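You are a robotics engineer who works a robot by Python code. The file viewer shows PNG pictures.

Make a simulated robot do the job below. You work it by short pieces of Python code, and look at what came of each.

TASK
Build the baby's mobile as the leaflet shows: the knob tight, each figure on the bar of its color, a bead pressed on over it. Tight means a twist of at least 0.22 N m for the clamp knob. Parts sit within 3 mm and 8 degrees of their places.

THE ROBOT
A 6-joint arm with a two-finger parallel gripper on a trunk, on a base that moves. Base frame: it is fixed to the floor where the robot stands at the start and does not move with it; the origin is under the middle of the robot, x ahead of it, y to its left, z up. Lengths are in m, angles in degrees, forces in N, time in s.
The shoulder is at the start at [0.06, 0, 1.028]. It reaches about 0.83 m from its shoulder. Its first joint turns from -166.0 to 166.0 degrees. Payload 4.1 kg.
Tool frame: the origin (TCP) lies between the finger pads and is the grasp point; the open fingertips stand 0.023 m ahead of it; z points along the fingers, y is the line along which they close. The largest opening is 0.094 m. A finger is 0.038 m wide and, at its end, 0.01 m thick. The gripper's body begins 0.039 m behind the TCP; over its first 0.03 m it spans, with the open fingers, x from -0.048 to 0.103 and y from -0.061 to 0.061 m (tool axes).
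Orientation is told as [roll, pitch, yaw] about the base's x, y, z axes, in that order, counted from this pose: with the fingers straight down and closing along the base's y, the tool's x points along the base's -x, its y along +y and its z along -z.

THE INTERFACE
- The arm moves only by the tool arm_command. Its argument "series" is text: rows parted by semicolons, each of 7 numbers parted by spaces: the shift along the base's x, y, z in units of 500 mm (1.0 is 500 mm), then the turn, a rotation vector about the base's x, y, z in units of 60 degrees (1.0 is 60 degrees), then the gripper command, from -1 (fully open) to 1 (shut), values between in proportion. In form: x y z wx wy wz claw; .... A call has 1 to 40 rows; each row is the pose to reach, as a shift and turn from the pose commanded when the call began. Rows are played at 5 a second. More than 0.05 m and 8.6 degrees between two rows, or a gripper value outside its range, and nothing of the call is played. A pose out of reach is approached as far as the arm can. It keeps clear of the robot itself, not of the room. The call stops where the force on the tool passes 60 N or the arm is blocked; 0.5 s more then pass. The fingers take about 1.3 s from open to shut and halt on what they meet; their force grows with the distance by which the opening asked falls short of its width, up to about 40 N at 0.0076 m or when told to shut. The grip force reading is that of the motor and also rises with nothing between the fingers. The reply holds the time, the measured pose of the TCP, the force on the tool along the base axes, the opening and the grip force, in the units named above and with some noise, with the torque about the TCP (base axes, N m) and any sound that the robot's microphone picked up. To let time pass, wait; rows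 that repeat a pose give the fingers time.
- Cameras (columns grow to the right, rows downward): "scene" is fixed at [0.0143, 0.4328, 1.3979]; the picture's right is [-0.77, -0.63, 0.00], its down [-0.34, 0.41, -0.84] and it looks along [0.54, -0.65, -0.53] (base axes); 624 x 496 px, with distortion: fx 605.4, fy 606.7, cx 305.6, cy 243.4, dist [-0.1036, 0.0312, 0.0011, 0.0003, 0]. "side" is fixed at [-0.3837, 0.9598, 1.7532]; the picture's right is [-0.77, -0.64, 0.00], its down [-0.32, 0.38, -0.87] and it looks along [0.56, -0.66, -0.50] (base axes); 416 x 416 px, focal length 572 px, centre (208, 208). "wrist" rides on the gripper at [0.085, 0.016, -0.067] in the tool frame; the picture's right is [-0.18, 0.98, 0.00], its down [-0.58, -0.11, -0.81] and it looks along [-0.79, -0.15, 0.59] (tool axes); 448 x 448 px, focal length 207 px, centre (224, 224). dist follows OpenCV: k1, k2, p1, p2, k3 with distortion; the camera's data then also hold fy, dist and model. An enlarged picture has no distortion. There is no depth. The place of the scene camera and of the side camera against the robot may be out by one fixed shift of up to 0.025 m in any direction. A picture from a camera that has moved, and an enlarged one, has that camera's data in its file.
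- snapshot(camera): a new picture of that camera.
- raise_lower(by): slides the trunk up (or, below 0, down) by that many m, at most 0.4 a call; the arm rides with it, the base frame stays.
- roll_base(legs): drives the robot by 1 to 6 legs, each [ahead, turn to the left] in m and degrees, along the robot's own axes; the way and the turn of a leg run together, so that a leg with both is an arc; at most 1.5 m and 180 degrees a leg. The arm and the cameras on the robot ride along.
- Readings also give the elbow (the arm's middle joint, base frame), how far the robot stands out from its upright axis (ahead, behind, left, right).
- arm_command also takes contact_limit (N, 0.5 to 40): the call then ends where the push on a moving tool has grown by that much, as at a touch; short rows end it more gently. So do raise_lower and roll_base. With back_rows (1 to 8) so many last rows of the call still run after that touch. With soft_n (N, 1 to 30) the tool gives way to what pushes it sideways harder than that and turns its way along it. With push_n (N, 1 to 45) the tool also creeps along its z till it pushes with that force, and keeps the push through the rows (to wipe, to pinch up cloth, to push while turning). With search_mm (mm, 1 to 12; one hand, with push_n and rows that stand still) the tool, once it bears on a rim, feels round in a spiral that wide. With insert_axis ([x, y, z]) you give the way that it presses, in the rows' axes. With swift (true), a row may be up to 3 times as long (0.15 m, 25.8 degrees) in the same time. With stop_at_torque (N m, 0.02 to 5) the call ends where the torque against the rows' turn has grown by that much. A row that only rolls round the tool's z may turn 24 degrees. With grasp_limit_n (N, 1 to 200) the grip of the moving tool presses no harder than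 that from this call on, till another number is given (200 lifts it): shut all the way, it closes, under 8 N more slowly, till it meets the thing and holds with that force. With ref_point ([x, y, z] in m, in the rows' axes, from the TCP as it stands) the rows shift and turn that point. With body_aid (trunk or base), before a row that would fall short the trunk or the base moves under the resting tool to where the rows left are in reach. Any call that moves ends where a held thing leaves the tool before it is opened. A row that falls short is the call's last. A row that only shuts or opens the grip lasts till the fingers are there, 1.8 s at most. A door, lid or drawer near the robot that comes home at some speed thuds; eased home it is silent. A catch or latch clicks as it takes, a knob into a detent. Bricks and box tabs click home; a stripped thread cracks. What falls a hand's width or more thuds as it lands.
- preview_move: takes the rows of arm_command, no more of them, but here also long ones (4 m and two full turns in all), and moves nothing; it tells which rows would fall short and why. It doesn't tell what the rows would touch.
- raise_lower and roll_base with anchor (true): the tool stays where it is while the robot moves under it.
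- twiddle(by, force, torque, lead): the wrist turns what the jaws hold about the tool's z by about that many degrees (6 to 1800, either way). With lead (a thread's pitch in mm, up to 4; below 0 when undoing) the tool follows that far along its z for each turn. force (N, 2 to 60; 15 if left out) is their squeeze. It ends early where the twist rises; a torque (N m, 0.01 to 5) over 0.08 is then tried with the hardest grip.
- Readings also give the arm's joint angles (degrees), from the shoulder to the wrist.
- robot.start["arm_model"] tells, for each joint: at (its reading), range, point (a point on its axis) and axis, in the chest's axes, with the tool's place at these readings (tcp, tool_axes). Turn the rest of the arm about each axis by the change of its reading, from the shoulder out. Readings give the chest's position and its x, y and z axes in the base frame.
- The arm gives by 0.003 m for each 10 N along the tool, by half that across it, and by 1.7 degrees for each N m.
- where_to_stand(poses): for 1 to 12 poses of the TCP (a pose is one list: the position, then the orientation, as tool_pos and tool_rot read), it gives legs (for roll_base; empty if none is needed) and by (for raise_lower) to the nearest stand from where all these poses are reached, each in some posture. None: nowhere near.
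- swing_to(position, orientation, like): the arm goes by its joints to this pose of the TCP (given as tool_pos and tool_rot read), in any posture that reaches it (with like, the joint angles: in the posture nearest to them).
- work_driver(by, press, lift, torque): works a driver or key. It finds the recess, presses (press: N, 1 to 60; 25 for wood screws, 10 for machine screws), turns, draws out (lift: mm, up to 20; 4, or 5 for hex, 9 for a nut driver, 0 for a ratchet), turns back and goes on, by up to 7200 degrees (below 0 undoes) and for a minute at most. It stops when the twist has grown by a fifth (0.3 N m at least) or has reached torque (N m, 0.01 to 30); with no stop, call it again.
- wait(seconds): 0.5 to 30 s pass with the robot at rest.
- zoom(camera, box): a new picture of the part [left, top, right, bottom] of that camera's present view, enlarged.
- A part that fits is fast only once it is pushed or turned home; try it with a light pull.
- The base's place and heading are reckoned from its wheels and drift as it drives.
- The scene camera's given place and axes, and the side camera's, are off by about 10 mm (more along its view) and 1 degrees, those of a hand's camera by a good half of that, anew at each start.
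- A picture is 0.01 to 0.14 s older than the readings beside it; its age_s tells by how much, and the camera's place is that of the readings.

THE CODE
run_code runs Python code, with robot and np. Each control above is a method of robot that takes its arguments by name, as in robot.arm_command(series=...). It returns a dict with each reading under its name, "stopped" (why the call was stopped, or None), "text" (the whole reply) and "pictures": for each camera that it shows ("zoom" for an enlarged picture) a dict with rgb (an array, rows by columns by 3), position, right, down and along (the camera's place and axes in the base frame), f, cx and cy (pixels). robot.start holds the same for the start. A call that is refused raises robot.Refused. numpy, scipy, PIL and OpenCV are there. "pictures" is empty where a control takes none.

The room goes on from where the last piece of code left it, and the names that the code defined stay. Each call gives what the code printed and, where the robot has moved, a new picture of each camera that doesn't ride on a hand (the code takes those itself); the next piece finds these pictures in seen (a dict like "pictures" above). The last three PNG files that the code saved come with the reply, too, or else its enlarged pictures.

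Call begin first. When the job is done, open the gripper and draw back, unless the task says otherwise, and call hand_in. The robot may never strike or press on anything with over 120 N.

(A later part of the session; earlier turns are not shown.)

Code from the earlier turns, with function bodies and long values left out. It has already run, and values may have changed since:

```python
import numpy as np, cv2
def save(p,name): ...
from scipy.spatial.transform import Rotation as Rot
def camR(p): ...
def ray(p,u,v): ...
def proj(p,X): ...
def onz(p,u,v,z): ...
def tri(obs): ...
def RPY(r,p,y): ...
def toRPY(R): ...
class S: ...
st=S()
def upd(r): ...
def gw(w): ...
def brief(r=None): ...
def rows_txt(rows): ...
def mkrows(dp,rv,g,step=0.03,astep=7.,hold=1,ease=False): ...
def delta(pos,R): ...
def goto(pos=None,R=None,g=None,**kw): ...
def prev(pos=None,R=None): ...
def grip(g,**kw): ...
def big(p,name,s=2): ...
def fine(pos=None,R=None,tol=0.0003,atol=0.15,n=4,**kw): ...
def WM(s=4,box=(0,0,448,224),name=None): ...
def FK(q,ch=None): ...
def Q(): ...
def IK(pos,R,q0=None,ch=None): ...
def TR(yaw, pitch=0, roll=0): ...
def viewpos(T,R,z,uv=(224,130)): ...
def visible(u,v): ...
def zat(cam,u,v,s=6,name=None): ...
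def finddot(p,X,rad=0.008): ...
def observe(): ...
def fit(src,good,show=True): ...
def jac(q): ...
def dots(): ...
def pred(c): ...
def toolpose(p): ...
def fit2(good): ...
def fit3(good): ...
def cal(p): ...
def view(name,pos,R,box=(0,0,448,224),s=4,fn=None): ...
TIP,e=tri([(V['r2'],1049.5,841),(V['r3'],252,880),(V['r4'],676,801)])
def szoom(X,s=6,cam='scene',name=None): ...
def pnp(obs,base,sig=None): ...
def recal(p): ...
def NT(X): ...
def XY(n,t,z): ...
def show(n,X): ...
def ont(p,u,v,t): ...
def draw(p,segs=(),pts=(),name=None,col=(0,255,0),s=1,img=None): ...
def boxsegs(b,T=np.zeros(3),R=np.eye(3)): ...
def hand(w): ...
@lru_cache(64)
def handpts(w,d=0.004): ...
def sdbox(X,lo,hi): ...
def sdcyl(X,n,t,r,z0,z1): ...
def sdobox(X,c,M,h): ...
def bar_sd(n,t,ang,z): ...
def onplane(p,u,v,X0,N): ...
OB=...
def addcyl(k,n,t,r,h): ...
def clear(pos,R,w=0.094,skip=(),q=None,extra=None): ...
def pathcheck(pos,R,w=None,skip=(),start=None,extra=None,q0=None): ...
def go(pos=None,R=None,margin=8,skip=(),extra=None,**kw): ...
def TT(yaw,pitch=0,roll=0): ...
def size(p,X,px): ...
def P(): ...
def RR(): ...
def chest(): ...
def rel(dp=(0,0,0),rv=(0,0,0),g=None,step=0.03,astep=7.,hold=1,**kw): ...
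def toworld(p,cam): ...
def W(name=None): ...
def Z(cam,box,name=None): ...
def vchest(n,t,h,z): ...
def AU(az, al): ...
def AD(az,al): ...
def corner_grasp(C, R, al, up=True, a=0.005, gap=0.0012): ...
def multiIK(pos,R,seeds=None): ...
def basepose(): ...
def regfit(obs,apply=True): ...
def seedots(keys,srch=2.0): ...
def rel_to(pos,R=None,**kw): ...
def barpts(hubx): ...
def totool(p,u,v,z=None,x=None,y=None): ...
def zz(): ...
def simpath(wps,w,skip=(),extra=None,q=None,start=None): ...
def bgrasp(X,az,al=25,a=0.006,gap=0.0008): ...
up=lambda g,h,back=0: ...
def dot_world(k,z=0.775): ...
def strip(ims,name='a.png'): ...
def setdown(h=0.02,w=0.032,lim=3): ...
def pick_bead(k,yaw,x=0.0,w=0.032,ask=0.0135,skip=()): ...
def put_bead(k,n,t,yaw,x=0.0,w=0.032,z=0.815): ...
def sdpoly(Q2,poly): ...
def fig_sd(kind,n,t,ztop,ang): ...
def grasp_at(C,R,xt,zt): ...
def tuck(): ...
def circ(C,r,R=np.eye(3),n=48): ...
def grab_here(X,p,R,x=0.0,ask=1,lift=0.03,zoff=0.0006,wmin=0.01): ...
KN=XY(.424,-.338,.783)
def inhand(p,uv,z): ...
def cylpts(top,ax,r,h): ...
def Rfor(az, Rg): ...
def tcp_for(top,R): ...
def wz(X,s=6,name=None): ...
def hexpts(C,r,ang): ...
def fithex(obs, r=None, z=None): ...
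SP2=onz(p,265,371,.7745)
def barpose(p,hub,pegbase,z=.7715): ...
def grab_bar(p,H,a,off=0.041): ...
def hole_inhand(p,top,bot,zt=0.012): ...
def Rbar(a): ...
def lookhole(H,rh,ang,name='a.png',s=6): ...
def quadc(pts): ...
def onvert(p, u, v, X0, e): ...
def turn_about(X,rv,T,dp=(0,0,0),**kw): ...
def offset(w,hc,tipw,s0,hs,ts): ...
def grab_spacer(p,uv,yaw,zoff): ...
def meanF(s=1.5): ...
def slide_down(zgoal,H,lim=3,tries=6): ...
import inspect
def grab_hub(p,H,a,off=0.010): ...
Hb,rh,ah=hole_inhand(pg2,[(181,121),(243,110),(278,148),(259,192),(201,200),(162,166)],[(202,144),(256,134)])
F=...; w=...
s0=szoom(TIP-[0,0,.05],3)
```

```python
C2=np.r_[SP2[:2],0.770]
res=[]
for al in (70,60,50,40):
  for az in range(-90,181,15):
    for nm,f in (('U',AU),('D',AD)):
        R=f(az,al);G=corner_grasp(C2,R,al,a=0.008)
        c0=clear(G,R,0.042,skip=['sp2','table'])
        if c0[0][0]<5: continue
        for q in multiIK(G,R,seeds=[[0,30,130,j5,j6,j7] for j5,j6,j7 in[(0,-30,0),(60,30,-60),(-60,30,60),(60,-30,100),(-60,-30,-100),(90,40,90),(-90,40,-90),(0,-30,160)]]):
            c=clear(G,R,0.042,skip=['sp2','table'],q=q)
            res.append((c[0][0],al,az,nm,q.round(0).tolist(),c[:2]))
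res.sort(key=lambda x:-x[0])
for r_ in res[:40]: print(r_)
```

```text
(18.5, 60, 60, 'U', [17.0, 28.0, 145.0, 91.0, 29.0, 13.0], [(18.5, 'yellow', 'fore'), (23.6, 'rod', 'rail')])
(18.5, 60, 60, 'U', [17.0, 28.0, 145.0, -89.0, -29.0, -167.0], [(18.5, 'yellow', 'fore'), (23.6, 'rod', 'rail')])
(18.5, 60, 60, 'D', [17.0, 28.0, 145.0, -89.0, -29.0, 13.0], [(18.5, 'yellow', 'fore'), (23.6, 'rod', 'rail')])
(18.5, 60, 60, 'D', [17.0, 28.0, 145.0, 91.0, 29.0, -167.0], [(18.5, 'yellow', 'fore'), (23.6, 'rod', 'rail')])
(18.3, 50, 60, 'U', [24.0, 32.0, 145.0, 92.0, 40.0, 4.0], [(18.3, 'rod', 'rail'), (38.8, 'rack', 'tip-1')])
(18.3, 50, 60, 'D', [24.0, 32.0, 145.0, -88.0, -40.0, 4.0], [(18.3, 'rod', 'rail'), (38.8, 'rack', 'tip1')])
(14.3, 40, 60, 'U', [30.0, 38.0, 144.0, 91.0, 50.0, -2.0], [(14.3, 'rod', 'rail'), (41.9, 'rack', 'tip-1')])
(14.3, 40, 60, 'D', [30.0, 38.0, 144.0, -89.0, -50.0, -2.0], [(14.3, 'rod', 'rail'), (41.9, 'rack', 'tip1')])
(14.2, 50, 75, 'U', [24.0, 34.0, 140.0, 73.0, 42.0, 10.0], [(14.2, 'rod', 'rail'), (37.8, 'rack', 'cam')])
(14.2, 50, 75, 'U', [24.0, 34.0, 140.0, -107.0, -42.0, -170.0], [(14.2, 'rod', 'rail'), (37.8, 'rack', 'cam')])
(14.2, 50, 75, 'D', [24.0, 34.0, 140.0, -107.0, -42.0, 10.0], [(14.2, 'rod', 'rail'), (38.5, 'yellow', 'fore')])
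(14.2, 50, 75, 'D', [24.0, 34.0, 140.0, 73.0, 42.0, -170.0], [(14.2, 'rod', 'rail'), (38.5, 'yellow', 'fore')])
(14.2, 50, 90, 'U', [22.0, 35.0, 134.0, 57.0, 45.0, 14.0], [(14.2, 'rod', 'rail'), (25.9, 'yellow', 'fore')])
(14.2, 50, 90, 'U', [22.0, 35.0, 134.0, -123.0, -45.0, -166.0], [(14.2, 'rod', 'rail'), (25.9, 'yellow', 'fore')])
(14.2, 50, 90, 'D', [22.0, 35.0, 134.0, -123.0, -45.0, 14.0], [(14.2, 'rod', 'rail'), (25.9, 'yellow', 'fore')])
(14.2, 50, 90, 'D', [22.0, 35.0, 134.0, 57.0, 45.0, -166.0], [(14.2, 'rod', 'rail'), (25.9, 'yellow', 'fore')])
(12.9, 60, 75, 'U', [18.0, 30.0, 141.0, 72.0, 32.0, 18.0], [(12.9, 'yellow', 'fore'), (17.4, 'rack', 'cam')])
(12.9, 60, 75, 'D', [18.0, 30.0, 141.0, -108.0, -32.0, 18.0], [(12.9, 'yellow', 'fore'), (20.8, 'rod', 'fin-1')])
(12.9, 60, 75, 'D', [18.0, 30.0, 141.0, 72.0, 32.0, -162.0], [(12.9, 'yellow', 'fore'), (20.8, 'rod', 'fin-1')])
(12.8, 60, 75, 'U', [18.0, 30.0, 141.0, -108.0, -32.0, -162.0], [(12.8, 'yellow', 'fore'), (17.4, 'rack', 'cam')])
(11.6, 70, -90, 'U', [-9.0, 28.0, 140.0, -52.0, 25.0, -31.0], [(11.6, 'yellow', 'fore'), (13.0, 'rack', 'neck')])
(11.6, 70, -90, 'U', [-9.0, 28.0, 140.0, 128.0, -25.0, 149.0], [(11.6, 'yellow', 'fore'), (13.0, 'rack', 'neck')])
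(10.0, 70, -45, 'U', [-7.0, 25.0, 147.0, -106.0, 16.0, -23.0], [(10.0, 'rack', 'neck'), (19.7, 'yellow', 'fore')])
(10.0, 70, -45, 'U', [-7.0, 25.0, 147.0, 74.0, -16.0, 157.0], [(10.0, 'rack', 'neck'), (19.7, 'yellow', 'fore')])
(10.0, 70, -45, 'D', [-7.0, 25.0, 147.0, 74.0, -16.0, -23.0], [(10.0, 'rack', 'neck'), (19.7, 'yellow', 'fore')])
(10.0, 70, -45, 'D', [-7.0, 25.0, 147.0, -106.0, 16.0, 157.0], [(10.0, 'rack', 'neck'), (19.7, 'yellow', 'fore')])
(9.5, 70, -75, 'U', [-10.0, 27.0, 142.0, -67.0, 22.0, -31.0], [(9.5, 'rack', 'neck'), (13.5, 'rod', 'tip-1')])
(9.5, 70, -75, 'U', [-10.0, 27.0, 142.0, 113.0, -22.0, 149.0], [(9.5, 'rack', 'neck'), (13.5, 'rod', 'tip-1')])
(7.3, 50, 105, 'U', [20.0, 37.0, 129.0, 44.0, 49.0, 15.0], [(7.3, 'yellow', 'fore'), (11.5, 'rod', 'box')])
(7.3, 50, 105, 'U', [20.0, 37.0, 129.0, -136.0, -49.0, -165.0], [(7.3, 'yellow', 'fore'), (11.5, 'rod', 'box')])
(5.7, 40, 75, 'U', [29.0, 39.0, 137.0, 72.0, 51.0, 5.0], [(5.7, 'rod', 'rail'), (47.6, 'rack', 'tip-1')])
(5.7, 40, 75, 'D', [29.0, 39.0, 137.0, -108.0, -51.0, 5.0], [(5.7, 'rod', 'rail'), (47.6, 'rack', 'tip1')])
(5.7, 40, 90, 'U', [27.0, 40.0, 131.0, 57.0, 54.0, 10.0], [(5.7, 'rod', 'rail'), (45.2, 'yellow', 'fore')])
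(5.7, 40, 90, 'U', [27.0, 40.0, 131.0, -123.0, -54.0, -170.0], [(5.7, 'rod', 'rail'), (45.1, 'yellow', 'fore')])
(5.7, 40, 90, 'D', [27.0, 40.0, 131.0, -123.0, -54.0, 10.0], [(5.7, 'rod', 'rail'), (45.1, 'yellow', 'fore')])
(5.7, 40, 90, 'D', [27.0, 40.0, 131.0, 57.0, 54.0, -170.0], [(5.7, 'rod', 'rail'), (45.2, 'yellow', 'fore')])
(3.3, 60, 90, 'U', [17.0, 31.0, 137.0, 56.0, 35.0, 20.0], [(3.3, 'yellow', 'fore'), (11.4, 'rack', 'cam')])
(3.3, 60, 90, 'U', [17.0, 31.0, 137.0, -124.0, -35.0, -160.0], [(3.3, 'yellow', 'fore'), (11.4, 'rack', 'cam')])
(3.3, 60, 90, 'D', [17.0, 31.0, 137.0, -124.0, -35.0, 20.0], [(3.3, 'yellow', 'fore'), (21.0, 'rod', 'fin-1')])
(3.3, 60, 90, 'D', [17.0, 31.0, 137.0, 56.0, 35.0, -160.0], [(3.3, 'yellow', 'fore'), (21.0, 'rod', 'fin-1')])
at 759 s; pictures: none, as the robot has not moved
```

```python
al=53;Rs=AU(70,al);Gs=corner_grasp(C2,Rs,al,a=0.008);print(NT(Gs))
pre=Gs-Rs[:,2]*0.045
wps=[(XY(0.46,-0.25,1.12),TT(60)),(XY(0.42,-0.25,1.12),TT(-10)),(XY(0.42,-0.25,1.10),TT(-70,10)),(XY(0.41,-0.24,1.08),AU(70,al)),(XY(0.40,-0.23,0.90),Rs),(pre,Rs),(Gs,Rs)]
q=simpath(wps,0.042,skip=['sp2','table'])
OBs=dict(OB);OB['pinkon']=bar_sd(0.5236,-0.2028,24,1.0175)
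print(NT(KN))
for yaw in (-120,-90,-60,-30,0,30,60,90,120):
    R=TT(yaw,0);G=np.r_[KN[:2],.787]
    q,e=IK(G,R,[30,30,125,0,25,30-yaw]);print(yaw,q.round(0),round(e,1),clear(G,R,0.05,skip=['knob','table'],q=q)[:3])
del OB['pinkon']
```

```text
[ 0.4185 -0.1147  0.791 ]
[ 0.46 -0.25  1.12] [ 23.  -4. 105.   0.  78. -83.] 0.0 [(23.4, 'rod', 'tip-1'), (66.0, 'yellow', 'tip-1'), (76.5, 'sp1', 'tip-1')]
[ 0.42 -0.25  1.12] [ 25. -10. 112.   0.  78. -16.] 0.0 [(73.9, 'rod', 'tip-1'), (106.3, 'yellow', 'tip-1'), (116.8, 'sp1', 'tip-1')]
[ 0.42 -0.25  1.1 ] [ 29.  -5. 111.   7.  82.  39.] 0.0 [(81.1, 'rod', 'tip1'), (96.5, 'yellow', 'tip1'), (110.9, 'sp1', 'tip1')]
[ 0.41 -0.24  1.08] [ 43.  -5. 120.  34.  83.  57.] 0.0 [(75.2, 'rod', 'tip1'), (90.2, 'yellow', 'tip1'), (102.7, 'sp1', 'tip1')]
[ 0.4  -0.23  0.9 ] [ 43.  14. 135.  42.  56.  35.] 0.0 [(30.9, 'yellow', 'cam'), (62.8, 'blue', 'rail'), (63.8, 'rod', 'cam')]
[ 0.4092 -0.1401  0.8269] [ 28.  24. 143.  66.  41.  20.] 0.0 [(-3.8, 'yellow', 'cam'), (24.2, 'rod', 'tip1'), (62.6, 'sp1', 'cam')]
[ 0.4185 -0.1147  0.791 ] [ 22.  32. 142.  79.  38.  10.] 0.0 [(16.8, 'rod', 'rail'), (31.5, 'yellow', 'camarm'), (33.4, 'rack', 'cam')]
[ 0.424 -0.338  0.783]
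-120 [ 38.  33. 124.   0.  23.  82.] 0.0 [(10.4, 'pinkon', 'fore'), (29.9, 'rod', 'cam'), (31.2, 'blue', 'fore')]
-90 [ 38.  33. 124.   0.  23.  52.] 0.0 [(10.4, 'pinkon', 'fore'), (31.2, 'blue', 'fore'), (42.3, 'rod', 'cam')]
-60 [ 38.  33. 124.   0.  23.  22.] 0.0 [(10.4, 'pinkon', 'fore'), (31.2, 'blue', 'fore'), (48.2, 'rod', 'fin1')]
-30 [ 38.  33. 124.   0.  23.  -8.] 0.0 [(10.4, 'pinkon', 'fore'), (31.2, 'blue', 'fore'), (51.9, 'rod', 'fin1')]
0 [ 38.  33. 124.   0.  23. -38.] 0.0 [(10.5, 'pinkon', 'fore'), (31.2, 'blue', 'fore'), (48.9, 'rod', 'fin1')]
30 [ 38.  33. 124.   0.  23. -68.] 0.0 [(10.5, 'pinkon', 'fore'), (31.2, 'blue', 'fore'), (60.8, 'rod', 'fin1')]
60 [ 38.  33. 124.   0.  23. -98.] 0.0 [(10.5, 'pinkon', 'fore'), (31.2, 'blue', 'fore'), (59.3, 'toys', 'cam')]
90 [  38.   33.  124.    0.   23. -128.] 0.0 [(10.5, 'pinkon', 'fore'), (31.2, 'blue', 'fore'), (51.9, 'toys', 'cam')]
120 [  38.   33.  124.    0.   23. -158.] 0.0 [(10.5, 'pinkon', 'fore'), (31.2, 'blue', 'fore'), (48.2, 'rod', 'fin-1')]
at 759 s; pictures: none, as the robot has not moved
```

```python
wps=[(XY(0.46,-0.25,1.12),TT(60)),(XY(0.42,-0.25,1.12),TT(-10)),(XY(0.42,-0.25,1.10),TT(-70,10)),(XY(0.41,-0.24,1.08),AU(70,al)),(XY(0.405,-0.24,0.90),Rs),(XY(0.405,-0.225,0.825),Rs),(XY(0.412,-0.145,0.805),Rs),(Gs+[0,0,.003],Rs)]
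q=simpath(wps,0.042,skip=['sp2','table'])
print('knob')
Rk=TT(0);wk=[(XY(0.46,-0.25,1.12),TT(60)),(XY(0.424,-0.338,1.10),Rk),(XY(0.424,-0.338,0.83),Rk),(XY(0.424,-0.338,0.787),Rk)]
q=simpath(wk,0.05,skip=['knob','table'])
print(NT(P()))
```

```text
[ 0.46 -0.25  1.12] [ 23.  -4. 105.   0.  78. -83.] 0.0 [(23.4, 'rod', 'tip-1'), (66.0, 'yellow', 'tip-1'), (76.5, 'sp1', 'tip-1')]
[ 0.42 -0.25  1.12] [ 25. -10. 112.   0.  78. -16.] 0.0 [(73.9, 'rod', 'tip-1'), (106.3, 'yellow', 'tip-1'), (116.8, 'sp1', 'tip-1')]
[ 0.42 -0.25  1.1 ] [ 29.  -5. 111.   7.  82.  39.] 0.0 [(81.1, 'rod', 'tip1'), (96.5, 'yellow', 'tip1'), (110.9, 'sp1', 'tip1')]
[ 0.41 -0.24  1.08] [ 43.  -5. 120.  34.  83.  57.] 0.0 [(75.2, 'rod', 'tip1'), (90.2, 'yellow', 'tip1'), (102.7, 'sp1', 'tip1')]
[ 0.405 -0.24   0.9  ] [ 44.  16. 133.  41.  57.  35.] 0.0 [(35.6, 'yellow', 'cam'), (57.5, 'blue', 'rail'), (59.3, 'rod', 'cam')]
[ 0.405 -0.225  0.825] [ 42.  28. 134.  50.  46.  23.] 0.0 [(18.5, 'rod', 'tip1'), (28.4, 'yellow', 'cam'), (52.7, 'blue', 'cam')]
[ 0.412 -0.145  0.805] [ 29.  29. 141.  69.  40.  15.] 0.0 [(8.3, 'rod', 'tip1'), (29.8, 'yellow', 'cam'), (57.5, 'blue', 'cam')]
[ 0.4185 -0.1147  0.794 ] [ 22.  31. 142.  78.  38.  11.] 0.0 [(16.7, 'rod', 'fin1'), (33.9, 'yellow', 'fore'), (34.8, 'rack', 'cam')]
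knob
[ 0.46 -0.25  1.12] [ 23.  -4. 105.   0.  78. -83.] 0.0 [(24.8, 'rod', 'tip-1'), (66.1, 'yellow', 'tip-1'), (76.6, 'sp1', 'tip-1')]
[ 0.424 -0.338  1.1  ] [ 38.  -1. 106.   0.  75. -38.] 0.0 [(77.8, 'rod', 'tip-1'), (107.8, 'yellow', 'tip-1'), (108.6, 'blue', 'tip-1')]
[ 0.424 -0.338  0.83 ] [ 38.  26. 124.   0.  30. -38.] 0.0 [(31.3, 'blue', 'box'), (54.9, 'rod', 'tip1'), (96.6, 'yellow', 'rail')]
[ 0.424 -0.338  0.787] [ 38.  33. 124.   0.  23. -38.] 0.0 [(31.2, 'blue', 'fore'), (48.9, 'rod', 'fin1'), (86.0, 'toys', 'rail')]
[ 0.515  -0.1969  1.086 ]
at 759 s; pictures: none, as the robot has not moved
```

```python
go(XY(0.50,-0.21,1.12),RR(),g=gw(0.042),step=0.015)
go(*wps[0],step=0.02,astep=7);go(*wps[1],step=0.02,astep=7);go(*wps[2],step=0.02);go(*wps[3],step=0.02,astep=6);brief()
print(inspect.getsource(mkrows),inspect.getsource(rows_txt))
def preview(wps):
    rows=[];p0,R0=P(),RR()
    for pos,R in wps:
        dp=st.Rd.T@(pos-p0);rv=st.Rd.T@np.degrees(Rot.from_matrix(R@R0.T).as_rotvec())
        rows.append(' '.join(f'{x:.5f}' for x in np.r_[dp/0.5,rv/60,st.g]))
    print(robot.preview_move(series='; '.join(rows))['text'])
w2=[(XY(0.405,-0.24,0.90),Rs),(XY(0.402,-0.225,0.835),Rs),(XY(0.408,-0.15,0.812),Rs),(Gs+[0,0,.003],Rs)]
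simpath(w2,0.042,skip=['sp2','table']);preview(w2)
```

```text
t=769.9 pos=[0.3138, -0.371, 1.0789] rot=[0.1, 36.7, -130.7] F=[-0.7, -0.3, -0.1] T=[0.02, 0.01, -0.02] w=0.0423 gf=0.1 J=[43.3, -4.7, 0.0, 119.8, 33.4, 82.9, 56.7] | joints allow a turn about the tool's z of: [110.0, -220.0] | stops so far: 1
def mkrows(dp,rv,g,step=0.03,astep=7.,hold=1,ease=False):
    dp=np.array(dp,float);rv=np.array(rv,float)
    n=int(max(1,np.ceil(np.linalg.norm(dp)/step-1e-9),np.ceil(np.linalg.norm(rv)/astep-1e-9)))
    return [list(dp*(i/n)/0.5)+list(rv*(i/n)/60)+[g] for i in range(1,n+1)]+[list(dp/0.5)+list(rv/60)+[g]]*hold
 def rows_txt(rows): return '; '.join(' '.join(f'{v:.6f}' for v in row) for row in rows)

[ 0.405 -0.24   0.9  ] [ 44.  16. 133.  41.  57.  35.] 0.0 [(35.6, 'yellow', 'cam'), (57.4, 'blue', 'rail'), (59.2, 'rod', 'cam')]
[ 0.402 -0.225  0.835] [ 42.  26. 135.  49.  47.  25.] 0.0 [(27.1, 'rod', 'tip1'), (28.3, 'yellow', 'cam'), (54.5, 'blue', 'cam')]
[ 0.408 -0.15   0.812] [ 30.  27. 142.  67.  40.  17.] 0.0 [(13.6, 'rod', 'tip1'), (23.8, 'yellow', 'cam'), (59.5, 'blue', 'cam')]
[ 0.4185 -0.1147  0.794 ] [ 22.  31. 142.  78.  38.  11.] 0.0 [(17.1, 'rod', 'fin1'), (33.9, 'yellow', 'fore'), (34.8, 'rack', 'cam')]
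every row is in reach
at 770 s; pictures: scene, side
```

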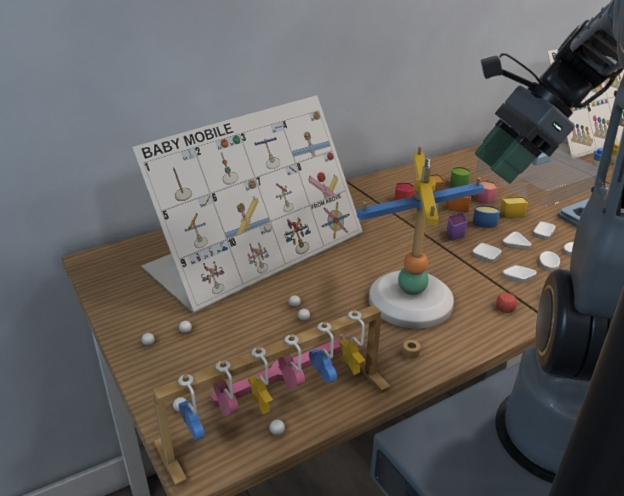

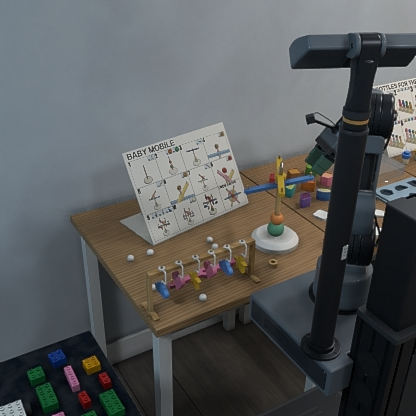

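```python
go(*w2[0],step=0.015);go(*w2[1],step=0.012,hold=2);brief()
s0=szoom(XY(0.41,-0.19,0.92),2.2);save(s0,'a.png')
w=cal(W());draw(w,[circ(np.r_[SP2[:2],.7765],.0135)],s=2,name='b.png')
```

```text
t=774.5 pos=[0.3124, -0.3538, 0.8334] rot=[0.0, 37.1, -130.5] F=[-0.07, 0.4, -0.76] T=[-0.02, -0.02, 0.02] w=0.0423 gf=0.0 J=[42.4, 26.0, 0.0, 134.8, 49.0, 47.4, 24.1] | joints allow a turn about the tool's z of: [140.0, -190.0] | stops so far: 1
at 775 s; pictures: scene, side, a.png, b.png
```

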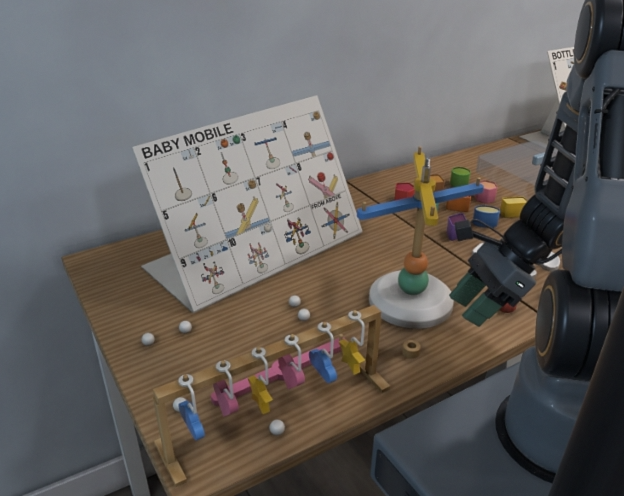

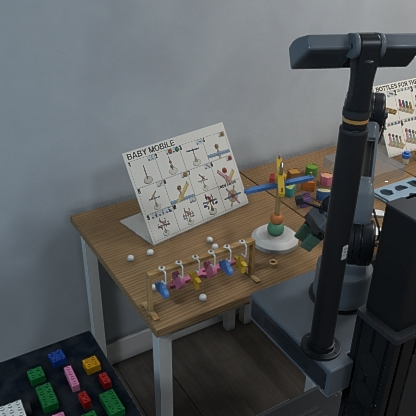

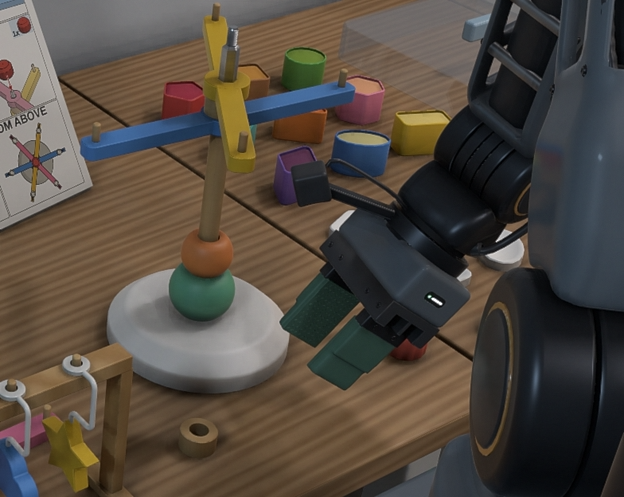

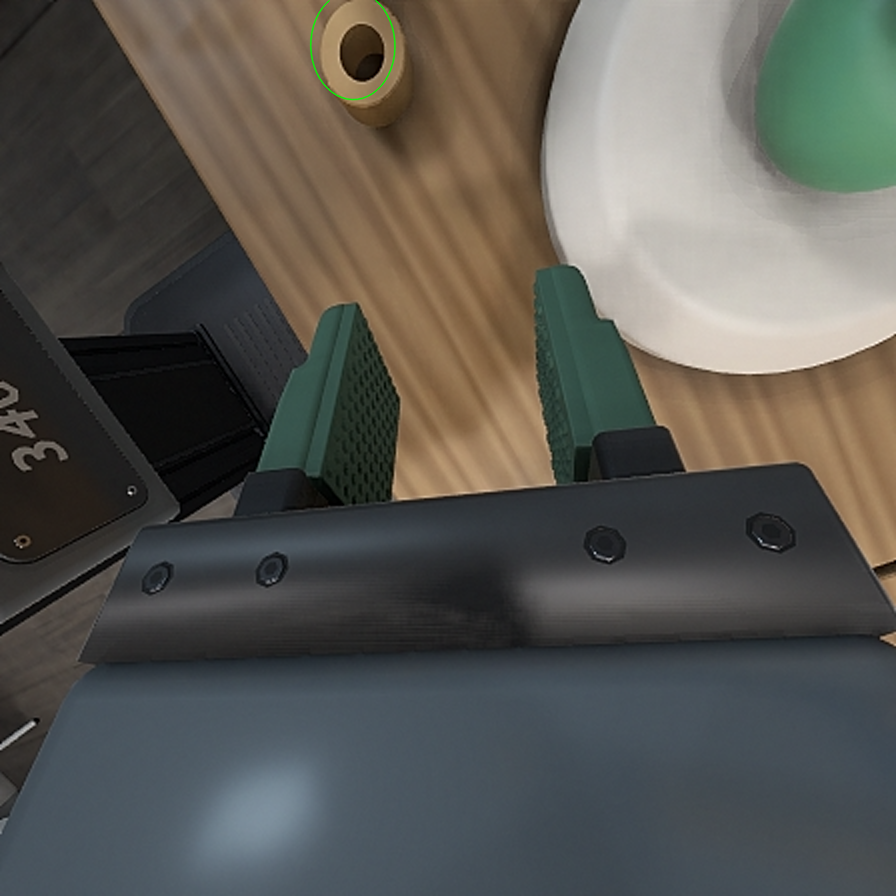

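```python
go(*w2[2],step=0.008,hold=2,skip=['sp2']);brief()
s0=szoom(XY(0.41,-0.17,0.92),2.2);save(s0,'a.png')
w=wz(np.r_[SP2[:2],.7765],4);draw(w,[circ(np.r_[SP2[:2],.7765],.0135)],s=2,name='b.png')
```

```text
t=777.0 pos=[0.3406, -0.2855, 0.8131] rot=[0.1, 37.0, -131.0] F=[0.32, 0.13, 0.14] T=[-0.02, 0.01, 0.02] w=0.0423 gf=0.1 J=[30.3, 26.9, 0.0, 142.3, 66.8, 40.1, 16.4] | joints allow a turn about the tool's z of: [150.0, -190.0] | stops so far: 1
at 777 s; pictures: scene, side, a.png, b.png
```

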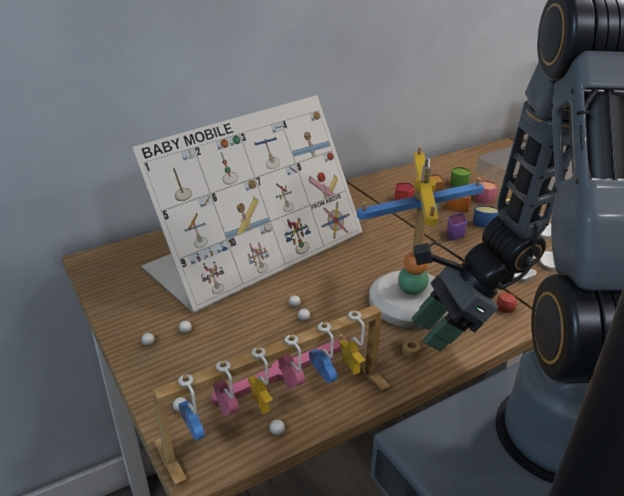

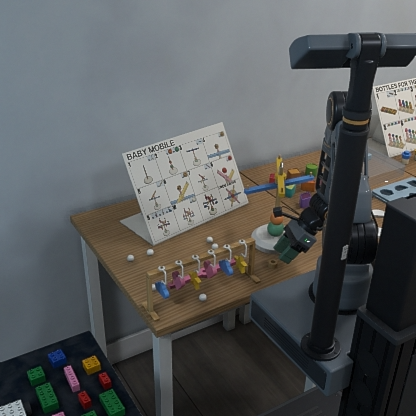

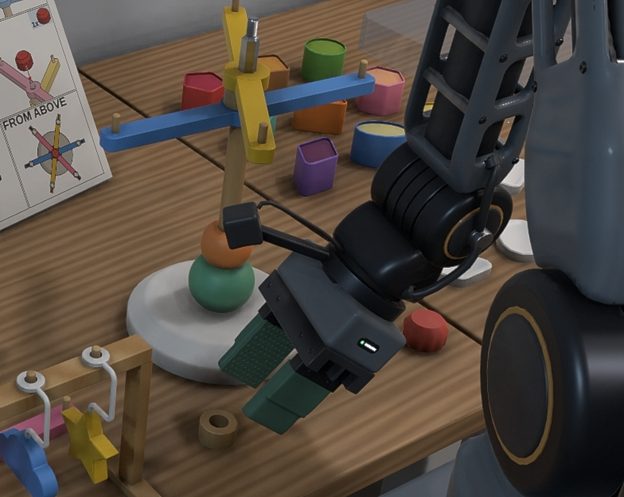

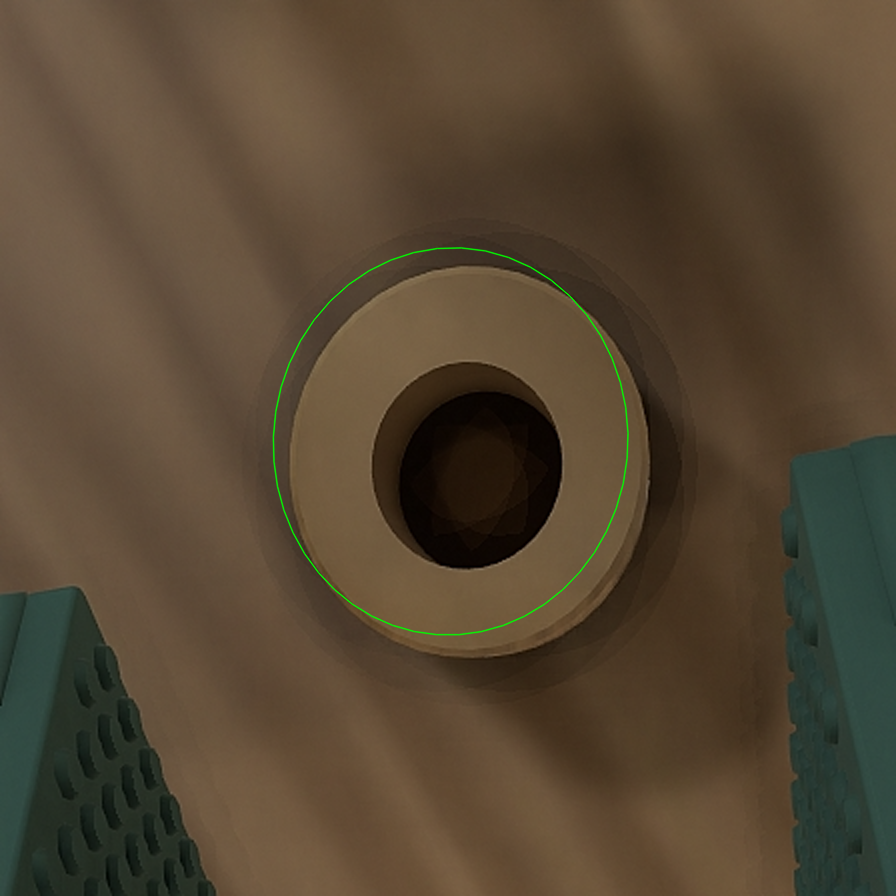

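```python
X=onz(w,467/2,465.5/2,.7765);print(NT(X))
Rn=w['R'];al_=np.degrees(np.arcsin(-Rn[2,2]));G=corner_grasp(np.r_[X[:2],.768],Rn,al_,a=0.0045);dp=G-w['T'];print(NT(G),al_)
print(clear(G,Rn,0.042,skip=['sp2','table'],q=Q())[:3])
rel([dp[0],dp[1],dp[2]+0.006],step=0.005,hold=1)
r=rel([0,0,-0.012],step=0.0015,contact_limit=2.5);print(r['stopped'] is not None,P()[2]-G[2])
rel([0,0,0.001],hold=2)
a1=cal(Z('wrist',[170,130,282,242]));s0=szoom(X,6)
strip([a1],'a.png');save(s0,'b.png')
```

```text
[ 0.4181 -0.1192  0.7765]
[ 0.418  -0.1194  0.791 ] 53.00725319422533
[(16.7, 'rod', 'rail'), (37.2, 'rack', 'cam'), (55.5, 'yellow', 'camarm')]
True -0.0018029332697980793
at 782 s; pictures: scene, side, a.png, b.png
```

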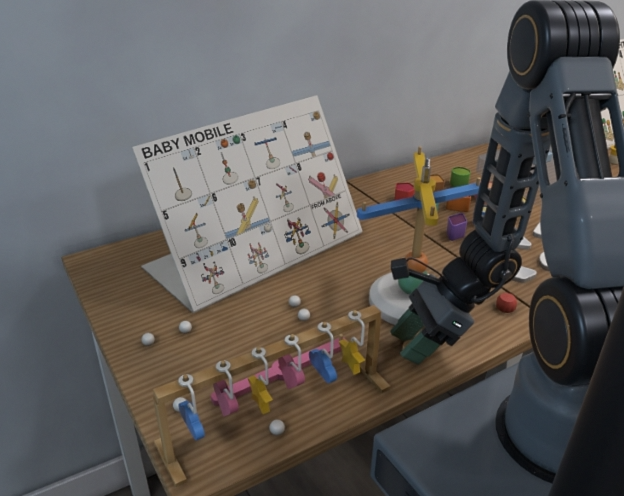

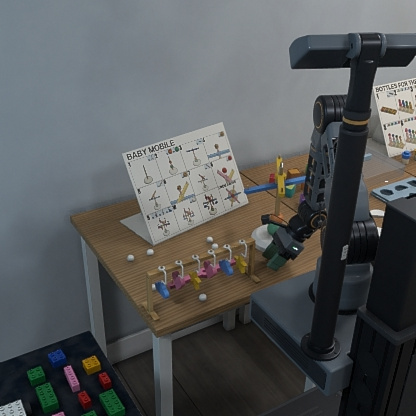

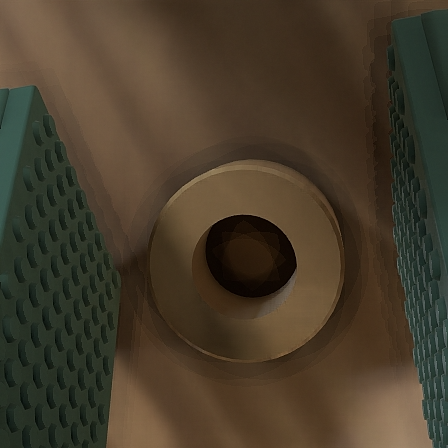

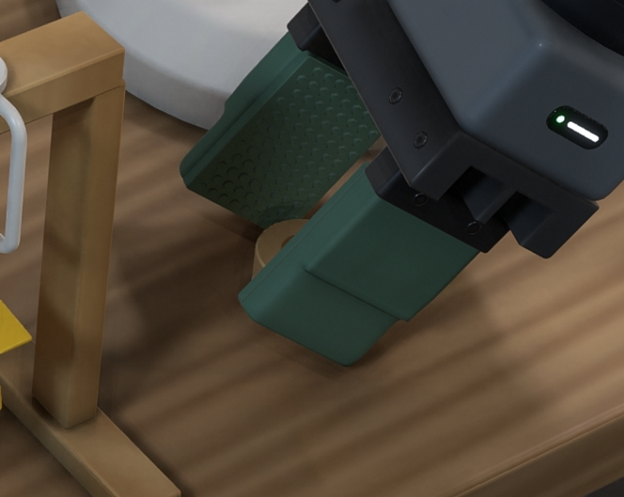

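```python
r=grip(1);print(r['width'],r['grip_force'])
a1=cal(Z('wrist',[190,160,265,235]));rel([0,0,0.018],step=0.005,hold=2);a2=cal(Z('wrist',[190,160,265,235]));strip([a1,a2],'a.png');brief()
s0=szoom(X,6);save(s0,'b.png')
```

```text
0.0267 40.3
t=784.1 pos=[0.3642, -0.2614, 0.8085] rot=[0.1, 37.0, -131.0] F=[-0.6, -0.06, -0.4] T=[-0.02, 0.0, -0.01] w=0.0267 gf=40.0 J=[23.2, 27.8, 0.0, 142.7, 74.8, 38.5, 15.2] | joints allow a turn about the tool's z of: [150.0, -180.0] | stops so far: 1
at 784 s; pictures: scene, side, a.png, b.png
```

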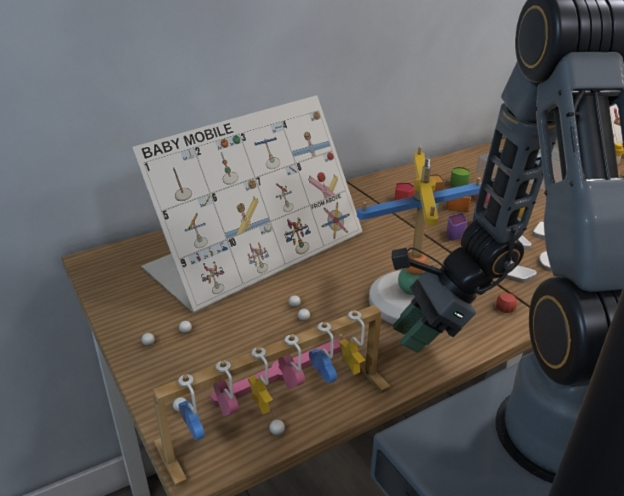

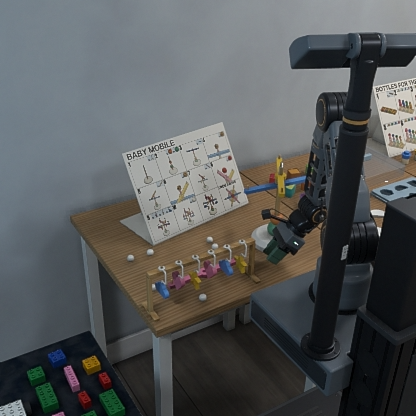

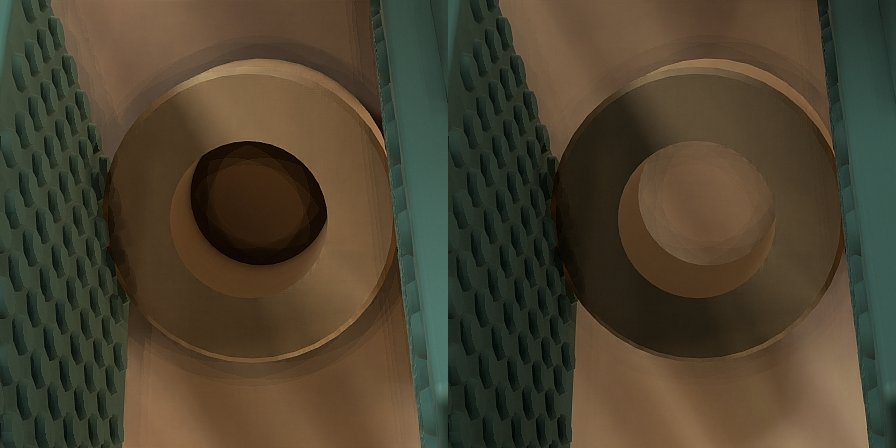

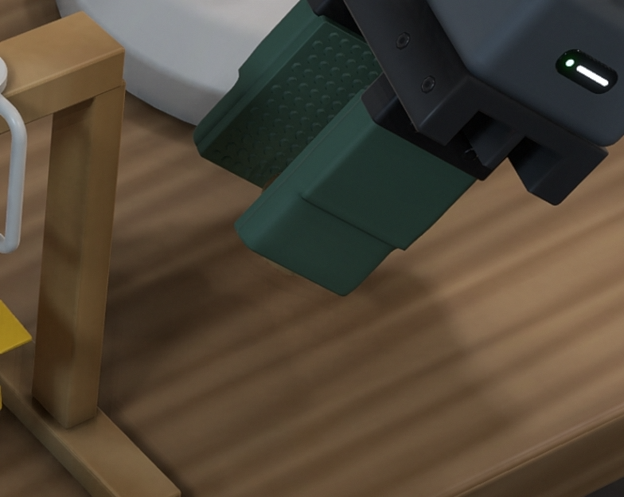

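```python
Hs=inhand(a1,(249,219.5),.7765);axs=a1['R'].T@np.array([0,0,1.]);Rg=RR().copy();print(Hs,axs)
del OB['sp2'];st.held=cylpts(Hs,axs,.0135,.0165)
Rr=Rfor(70,Rg)
def tcp_for(X,R,H): return np.array(X)-R@H
Ghi=tcp_for(np.r_[TIP[:2],1.075],Rr,Hs)
w3=[(XY(0.408,-0.15,0.815),Rs),(XY(0.402,-0.225,0.84),Rs),(XY(0.405,-0.24,0.90),Rs),(XY(0.41,-0.24,1.09),Rr),(Ghi,Rr),(tcp_for(np.r_[TIP[:2],1.0165],Rr,Hs),Rr)]
simpath(w3[:5],0.027,skip=['table'])
print(clear(*w3[5],0.04,skip=['rod'])[:3])
for wp in w3[:2]: go(*wp,step=0.008)
for wp in w3[2:5]: go(*wp,step=0.015)
rel(hold=2)
w=cal(W());C=w['T']+w['R']@Hs;w=wz(C,5);draw(w,[circ(C,.0071),circ(TIP,.003)],s=2,name='a.png');brief()
```

```text
[-0.0083 -0.      0.0119] [ 0.6018  0.0013 -0.7987]
[ 0.408 -0.15   0.815] [ 30.  27. 142.  66.  40.  17.] 0.0 [(25.7, 'rod', 'fin1'), (28.4, 'yellow', 'cam'), (59.9, 'rack', 'cam')]
[ 0.402 -0.225  0.84 ] [ 42.  25. 135.  48.  48.  25.] 0.0 [(20.2, 'yellow', 'cam'), (21.5, 'rod', 'tip1'), (56.9, 'blue', 'cam')]
[ 0.405 -0.24   0.9  ] [ 44.  16. 133.  41.  57.  35.] 0.0 [(28.3, 'yellow', 'cam'), (43.2, 'rod', 'tip1'), (54.8, 'blue', 'cam')]
[ 0.41 -0.24  1.09] [ 43.  -5. 119.  34.  85.  58.] 0.0 [(42.2, 'yellow', 'cam'), (57.6, 'blue', 'rail'), (59.4, 'rod', 'cam')]
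[ 0.5234 -0.2033  1.0895] [ 28.   7. 105.  38.  78.  70.] 0.0 [(17.0, 'rod', 'tip1'), (60.2, 'yellow', 'tip-1'), (70.7, 'sp1', 'tip-1')]
[(1.7, 'yellow', 'tip-1'), (13.6, 'sp1', 'tip-1'), (30.8, 'blue', 'tip-1')]
t=795.5 pos=[0.432, -0.3751, 1.0884] rot=[0.2, 36.9, -130.5] F=[0.21, -0.26, -0.24] T=[-0.05, 0.02, 0.02] w=0.0267 gf=40.1 J=[28.2, 6.9, 0.0, 105.1, 37.6, 77.4, 69.7] | joints allow a turn about the tool's z of: [100.0, -240.0] | stops so far: 1
at 796 s; pictures: scene, side, a.png
```

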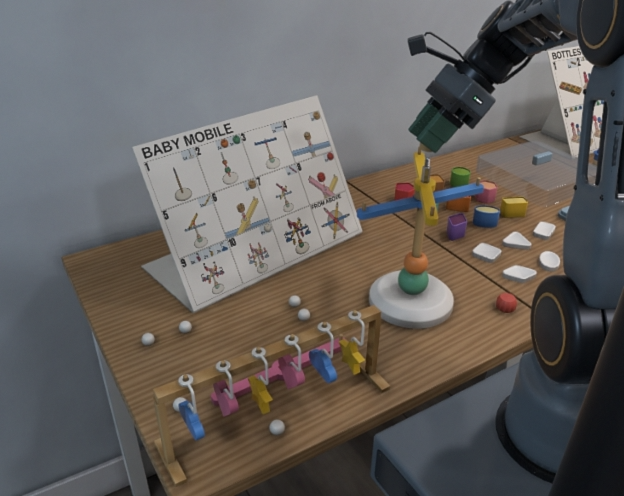

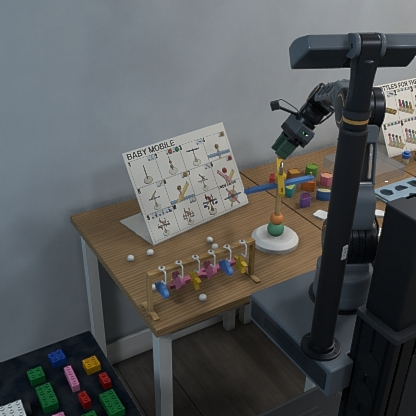

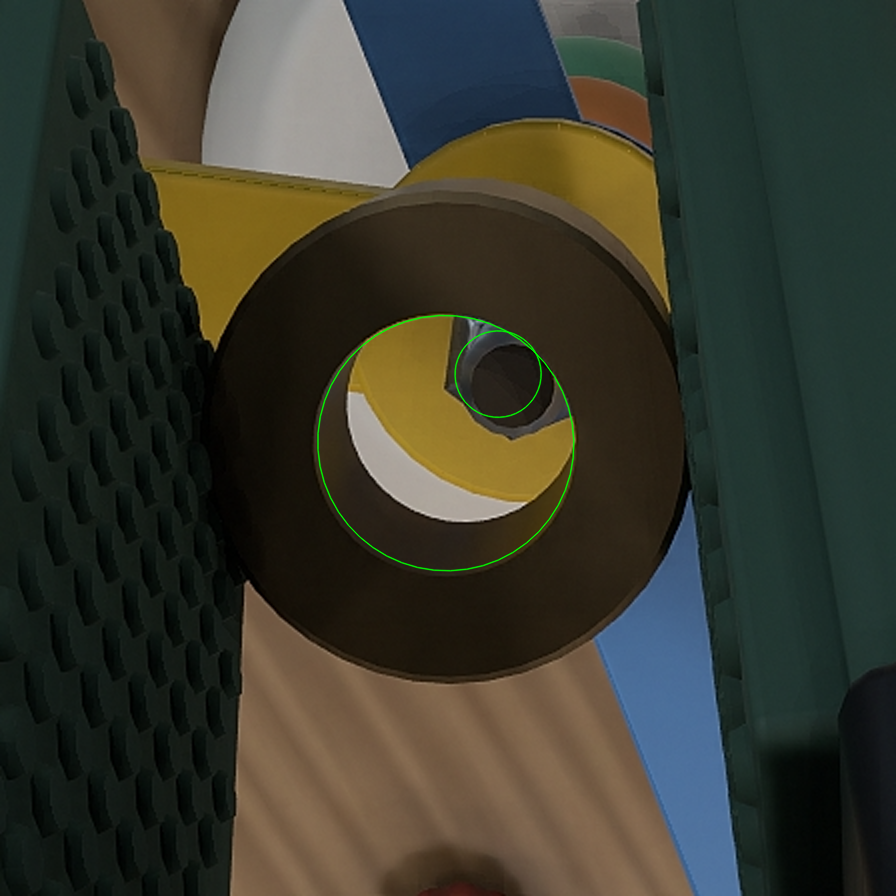

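```python
Xt=onz(w,511/2,386/2,1.0418);C=w['T']+w['R']@Hs;dp=Xt-C;print(NT(dp), NT(w['R']@axs))
rel([dp[0],dp[1],-0.010],step=0.004,hold=1)
rel([0,0,1.0475-(C[2]-0.010)],step=0.002,contact_limit=2.5,hold=2);brief()
w=cal(W());C=w['T']+w['R']@Hs;w=wz(C,6);draw(w,[circ(C,.0071),circ(np.r_[C[:2],1.0418],.003)],s=2,name='a.png');print(NT(C))
```

```text
[ 0.0013 -0.0021 -0.0317] [-0.0018  0.0012  1.    ]
t=798.6 pos=[0.4339, -0.3795, 1.0621] rot=[0.2, 36.9, -130.5] F=[-0.75, -0.13, -0.14] T=[0.02, 0.0, 0.03] w=0.0267 gf=39.9 J=[28.4, 9.0, 0.0, 107.0, 38.2, 74.4, 67.1] | joints allow a turn about the tool's z of: [100.0, -240.0] | stops so far: 1
[ 0.5258 -0.2051  1.0479]
at 799 s; pictures: scene, side, a.png
```

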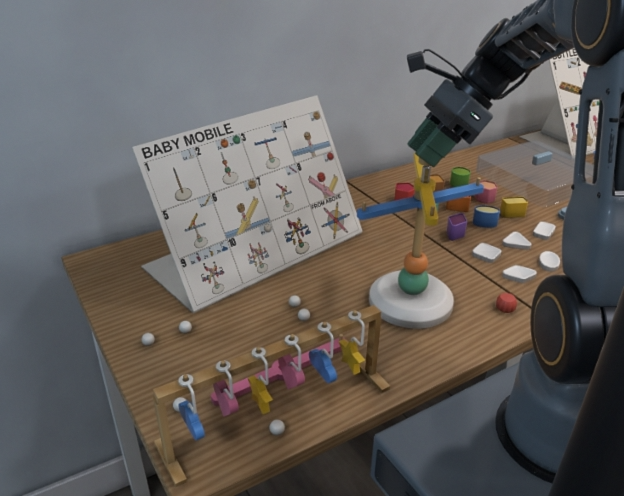

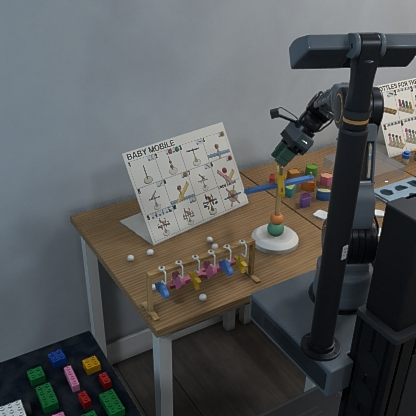

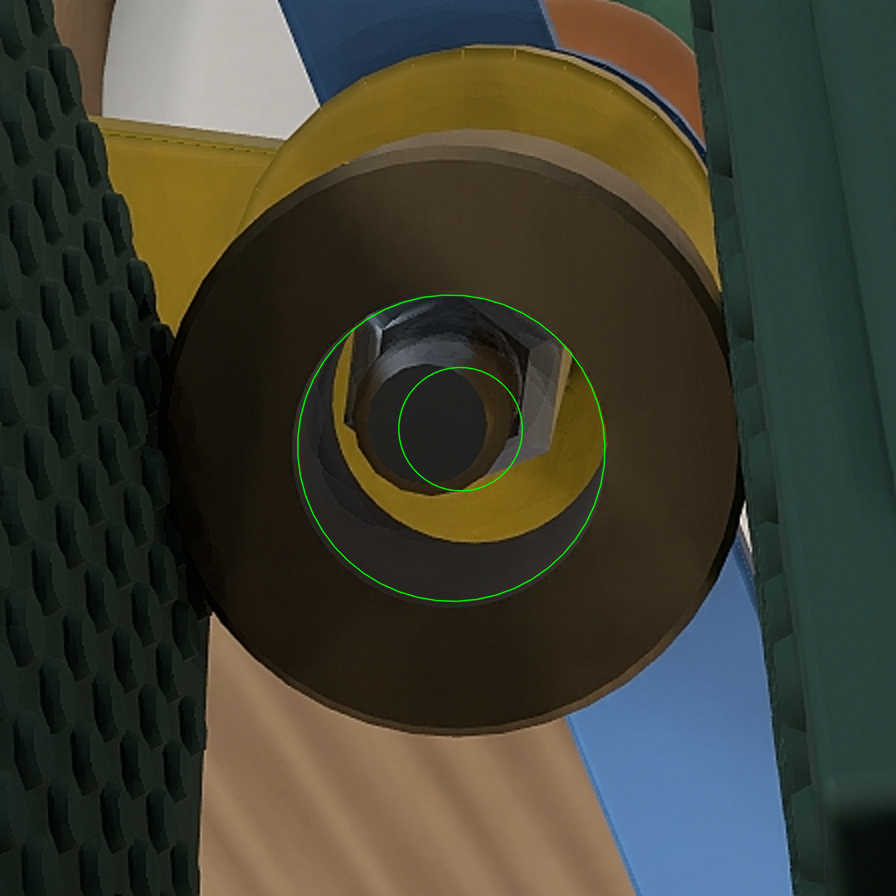

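```python
Xt=onz(w,428/2,424/2,1.0418);Ch=onz(w,450/2,449.5/2,C[2]);dp=Xt-Ch;print(NT(dp))
rel([dp[0],dp[1],0],hold=2)
w=cal(W());C=w['T']+w['R']@Hs;w=wz(C,6);draw(w,[circ(C,.0071),circ(np.r_[C[:2],1.0418],.003)],s=2,name='a.png');print(NT(C))
```

```text
[-0.0013  0.0009 -0.0061]
[ 0.5246 -0.2043  1.0485]
at 799 s; pictures: scene, side, a.png
```

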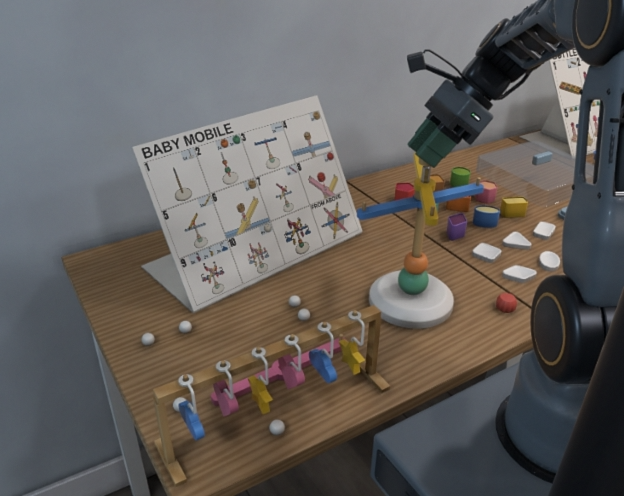

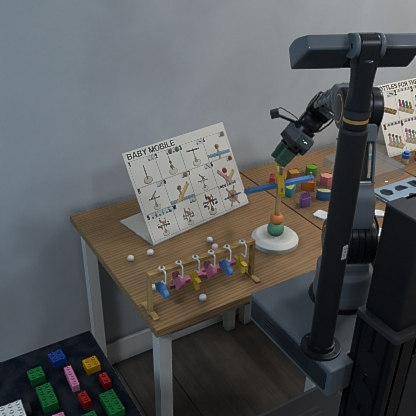

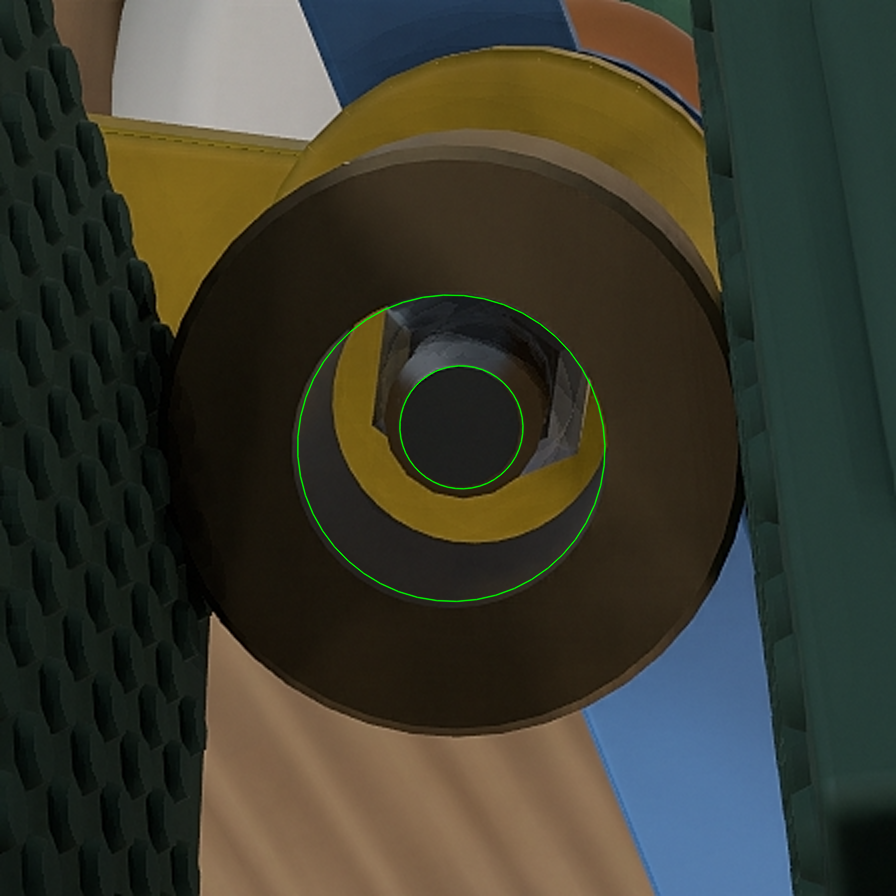

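```python
print(slide_down(1.0185,Hs));brief();print(meanF(1))
w=cal(W());C=w['T']+w['R']@Hs;w=wz(C,6);draw(w,[circ(C,.0071)],s=1,name='a.png');print(NT(C));save(szoom(TIP-[0,0,.03]),'b.png')
```

```text
True
t=802.8 pos=[0.4332, -0.3778, 1.0331] rot=[0.2, 36.9, -130.5] F=[0.2, -0.2, 0.9] T=[-0.06, -0.01, 0.0] w=0.0267 gf=40.3 J=[28.3, 10.7, 0.0, 110.2, 39.1, 70.5, 63.9] | joints allow a turn about the tool's z of: [100.0, -230.0] | stops so far: 1
[ 0.0294  0.0208 -0.11  ]
[ 0.5246 -0.2035  1.0191]
at 804 s; pictures: scene, side, a.png, b.png
```

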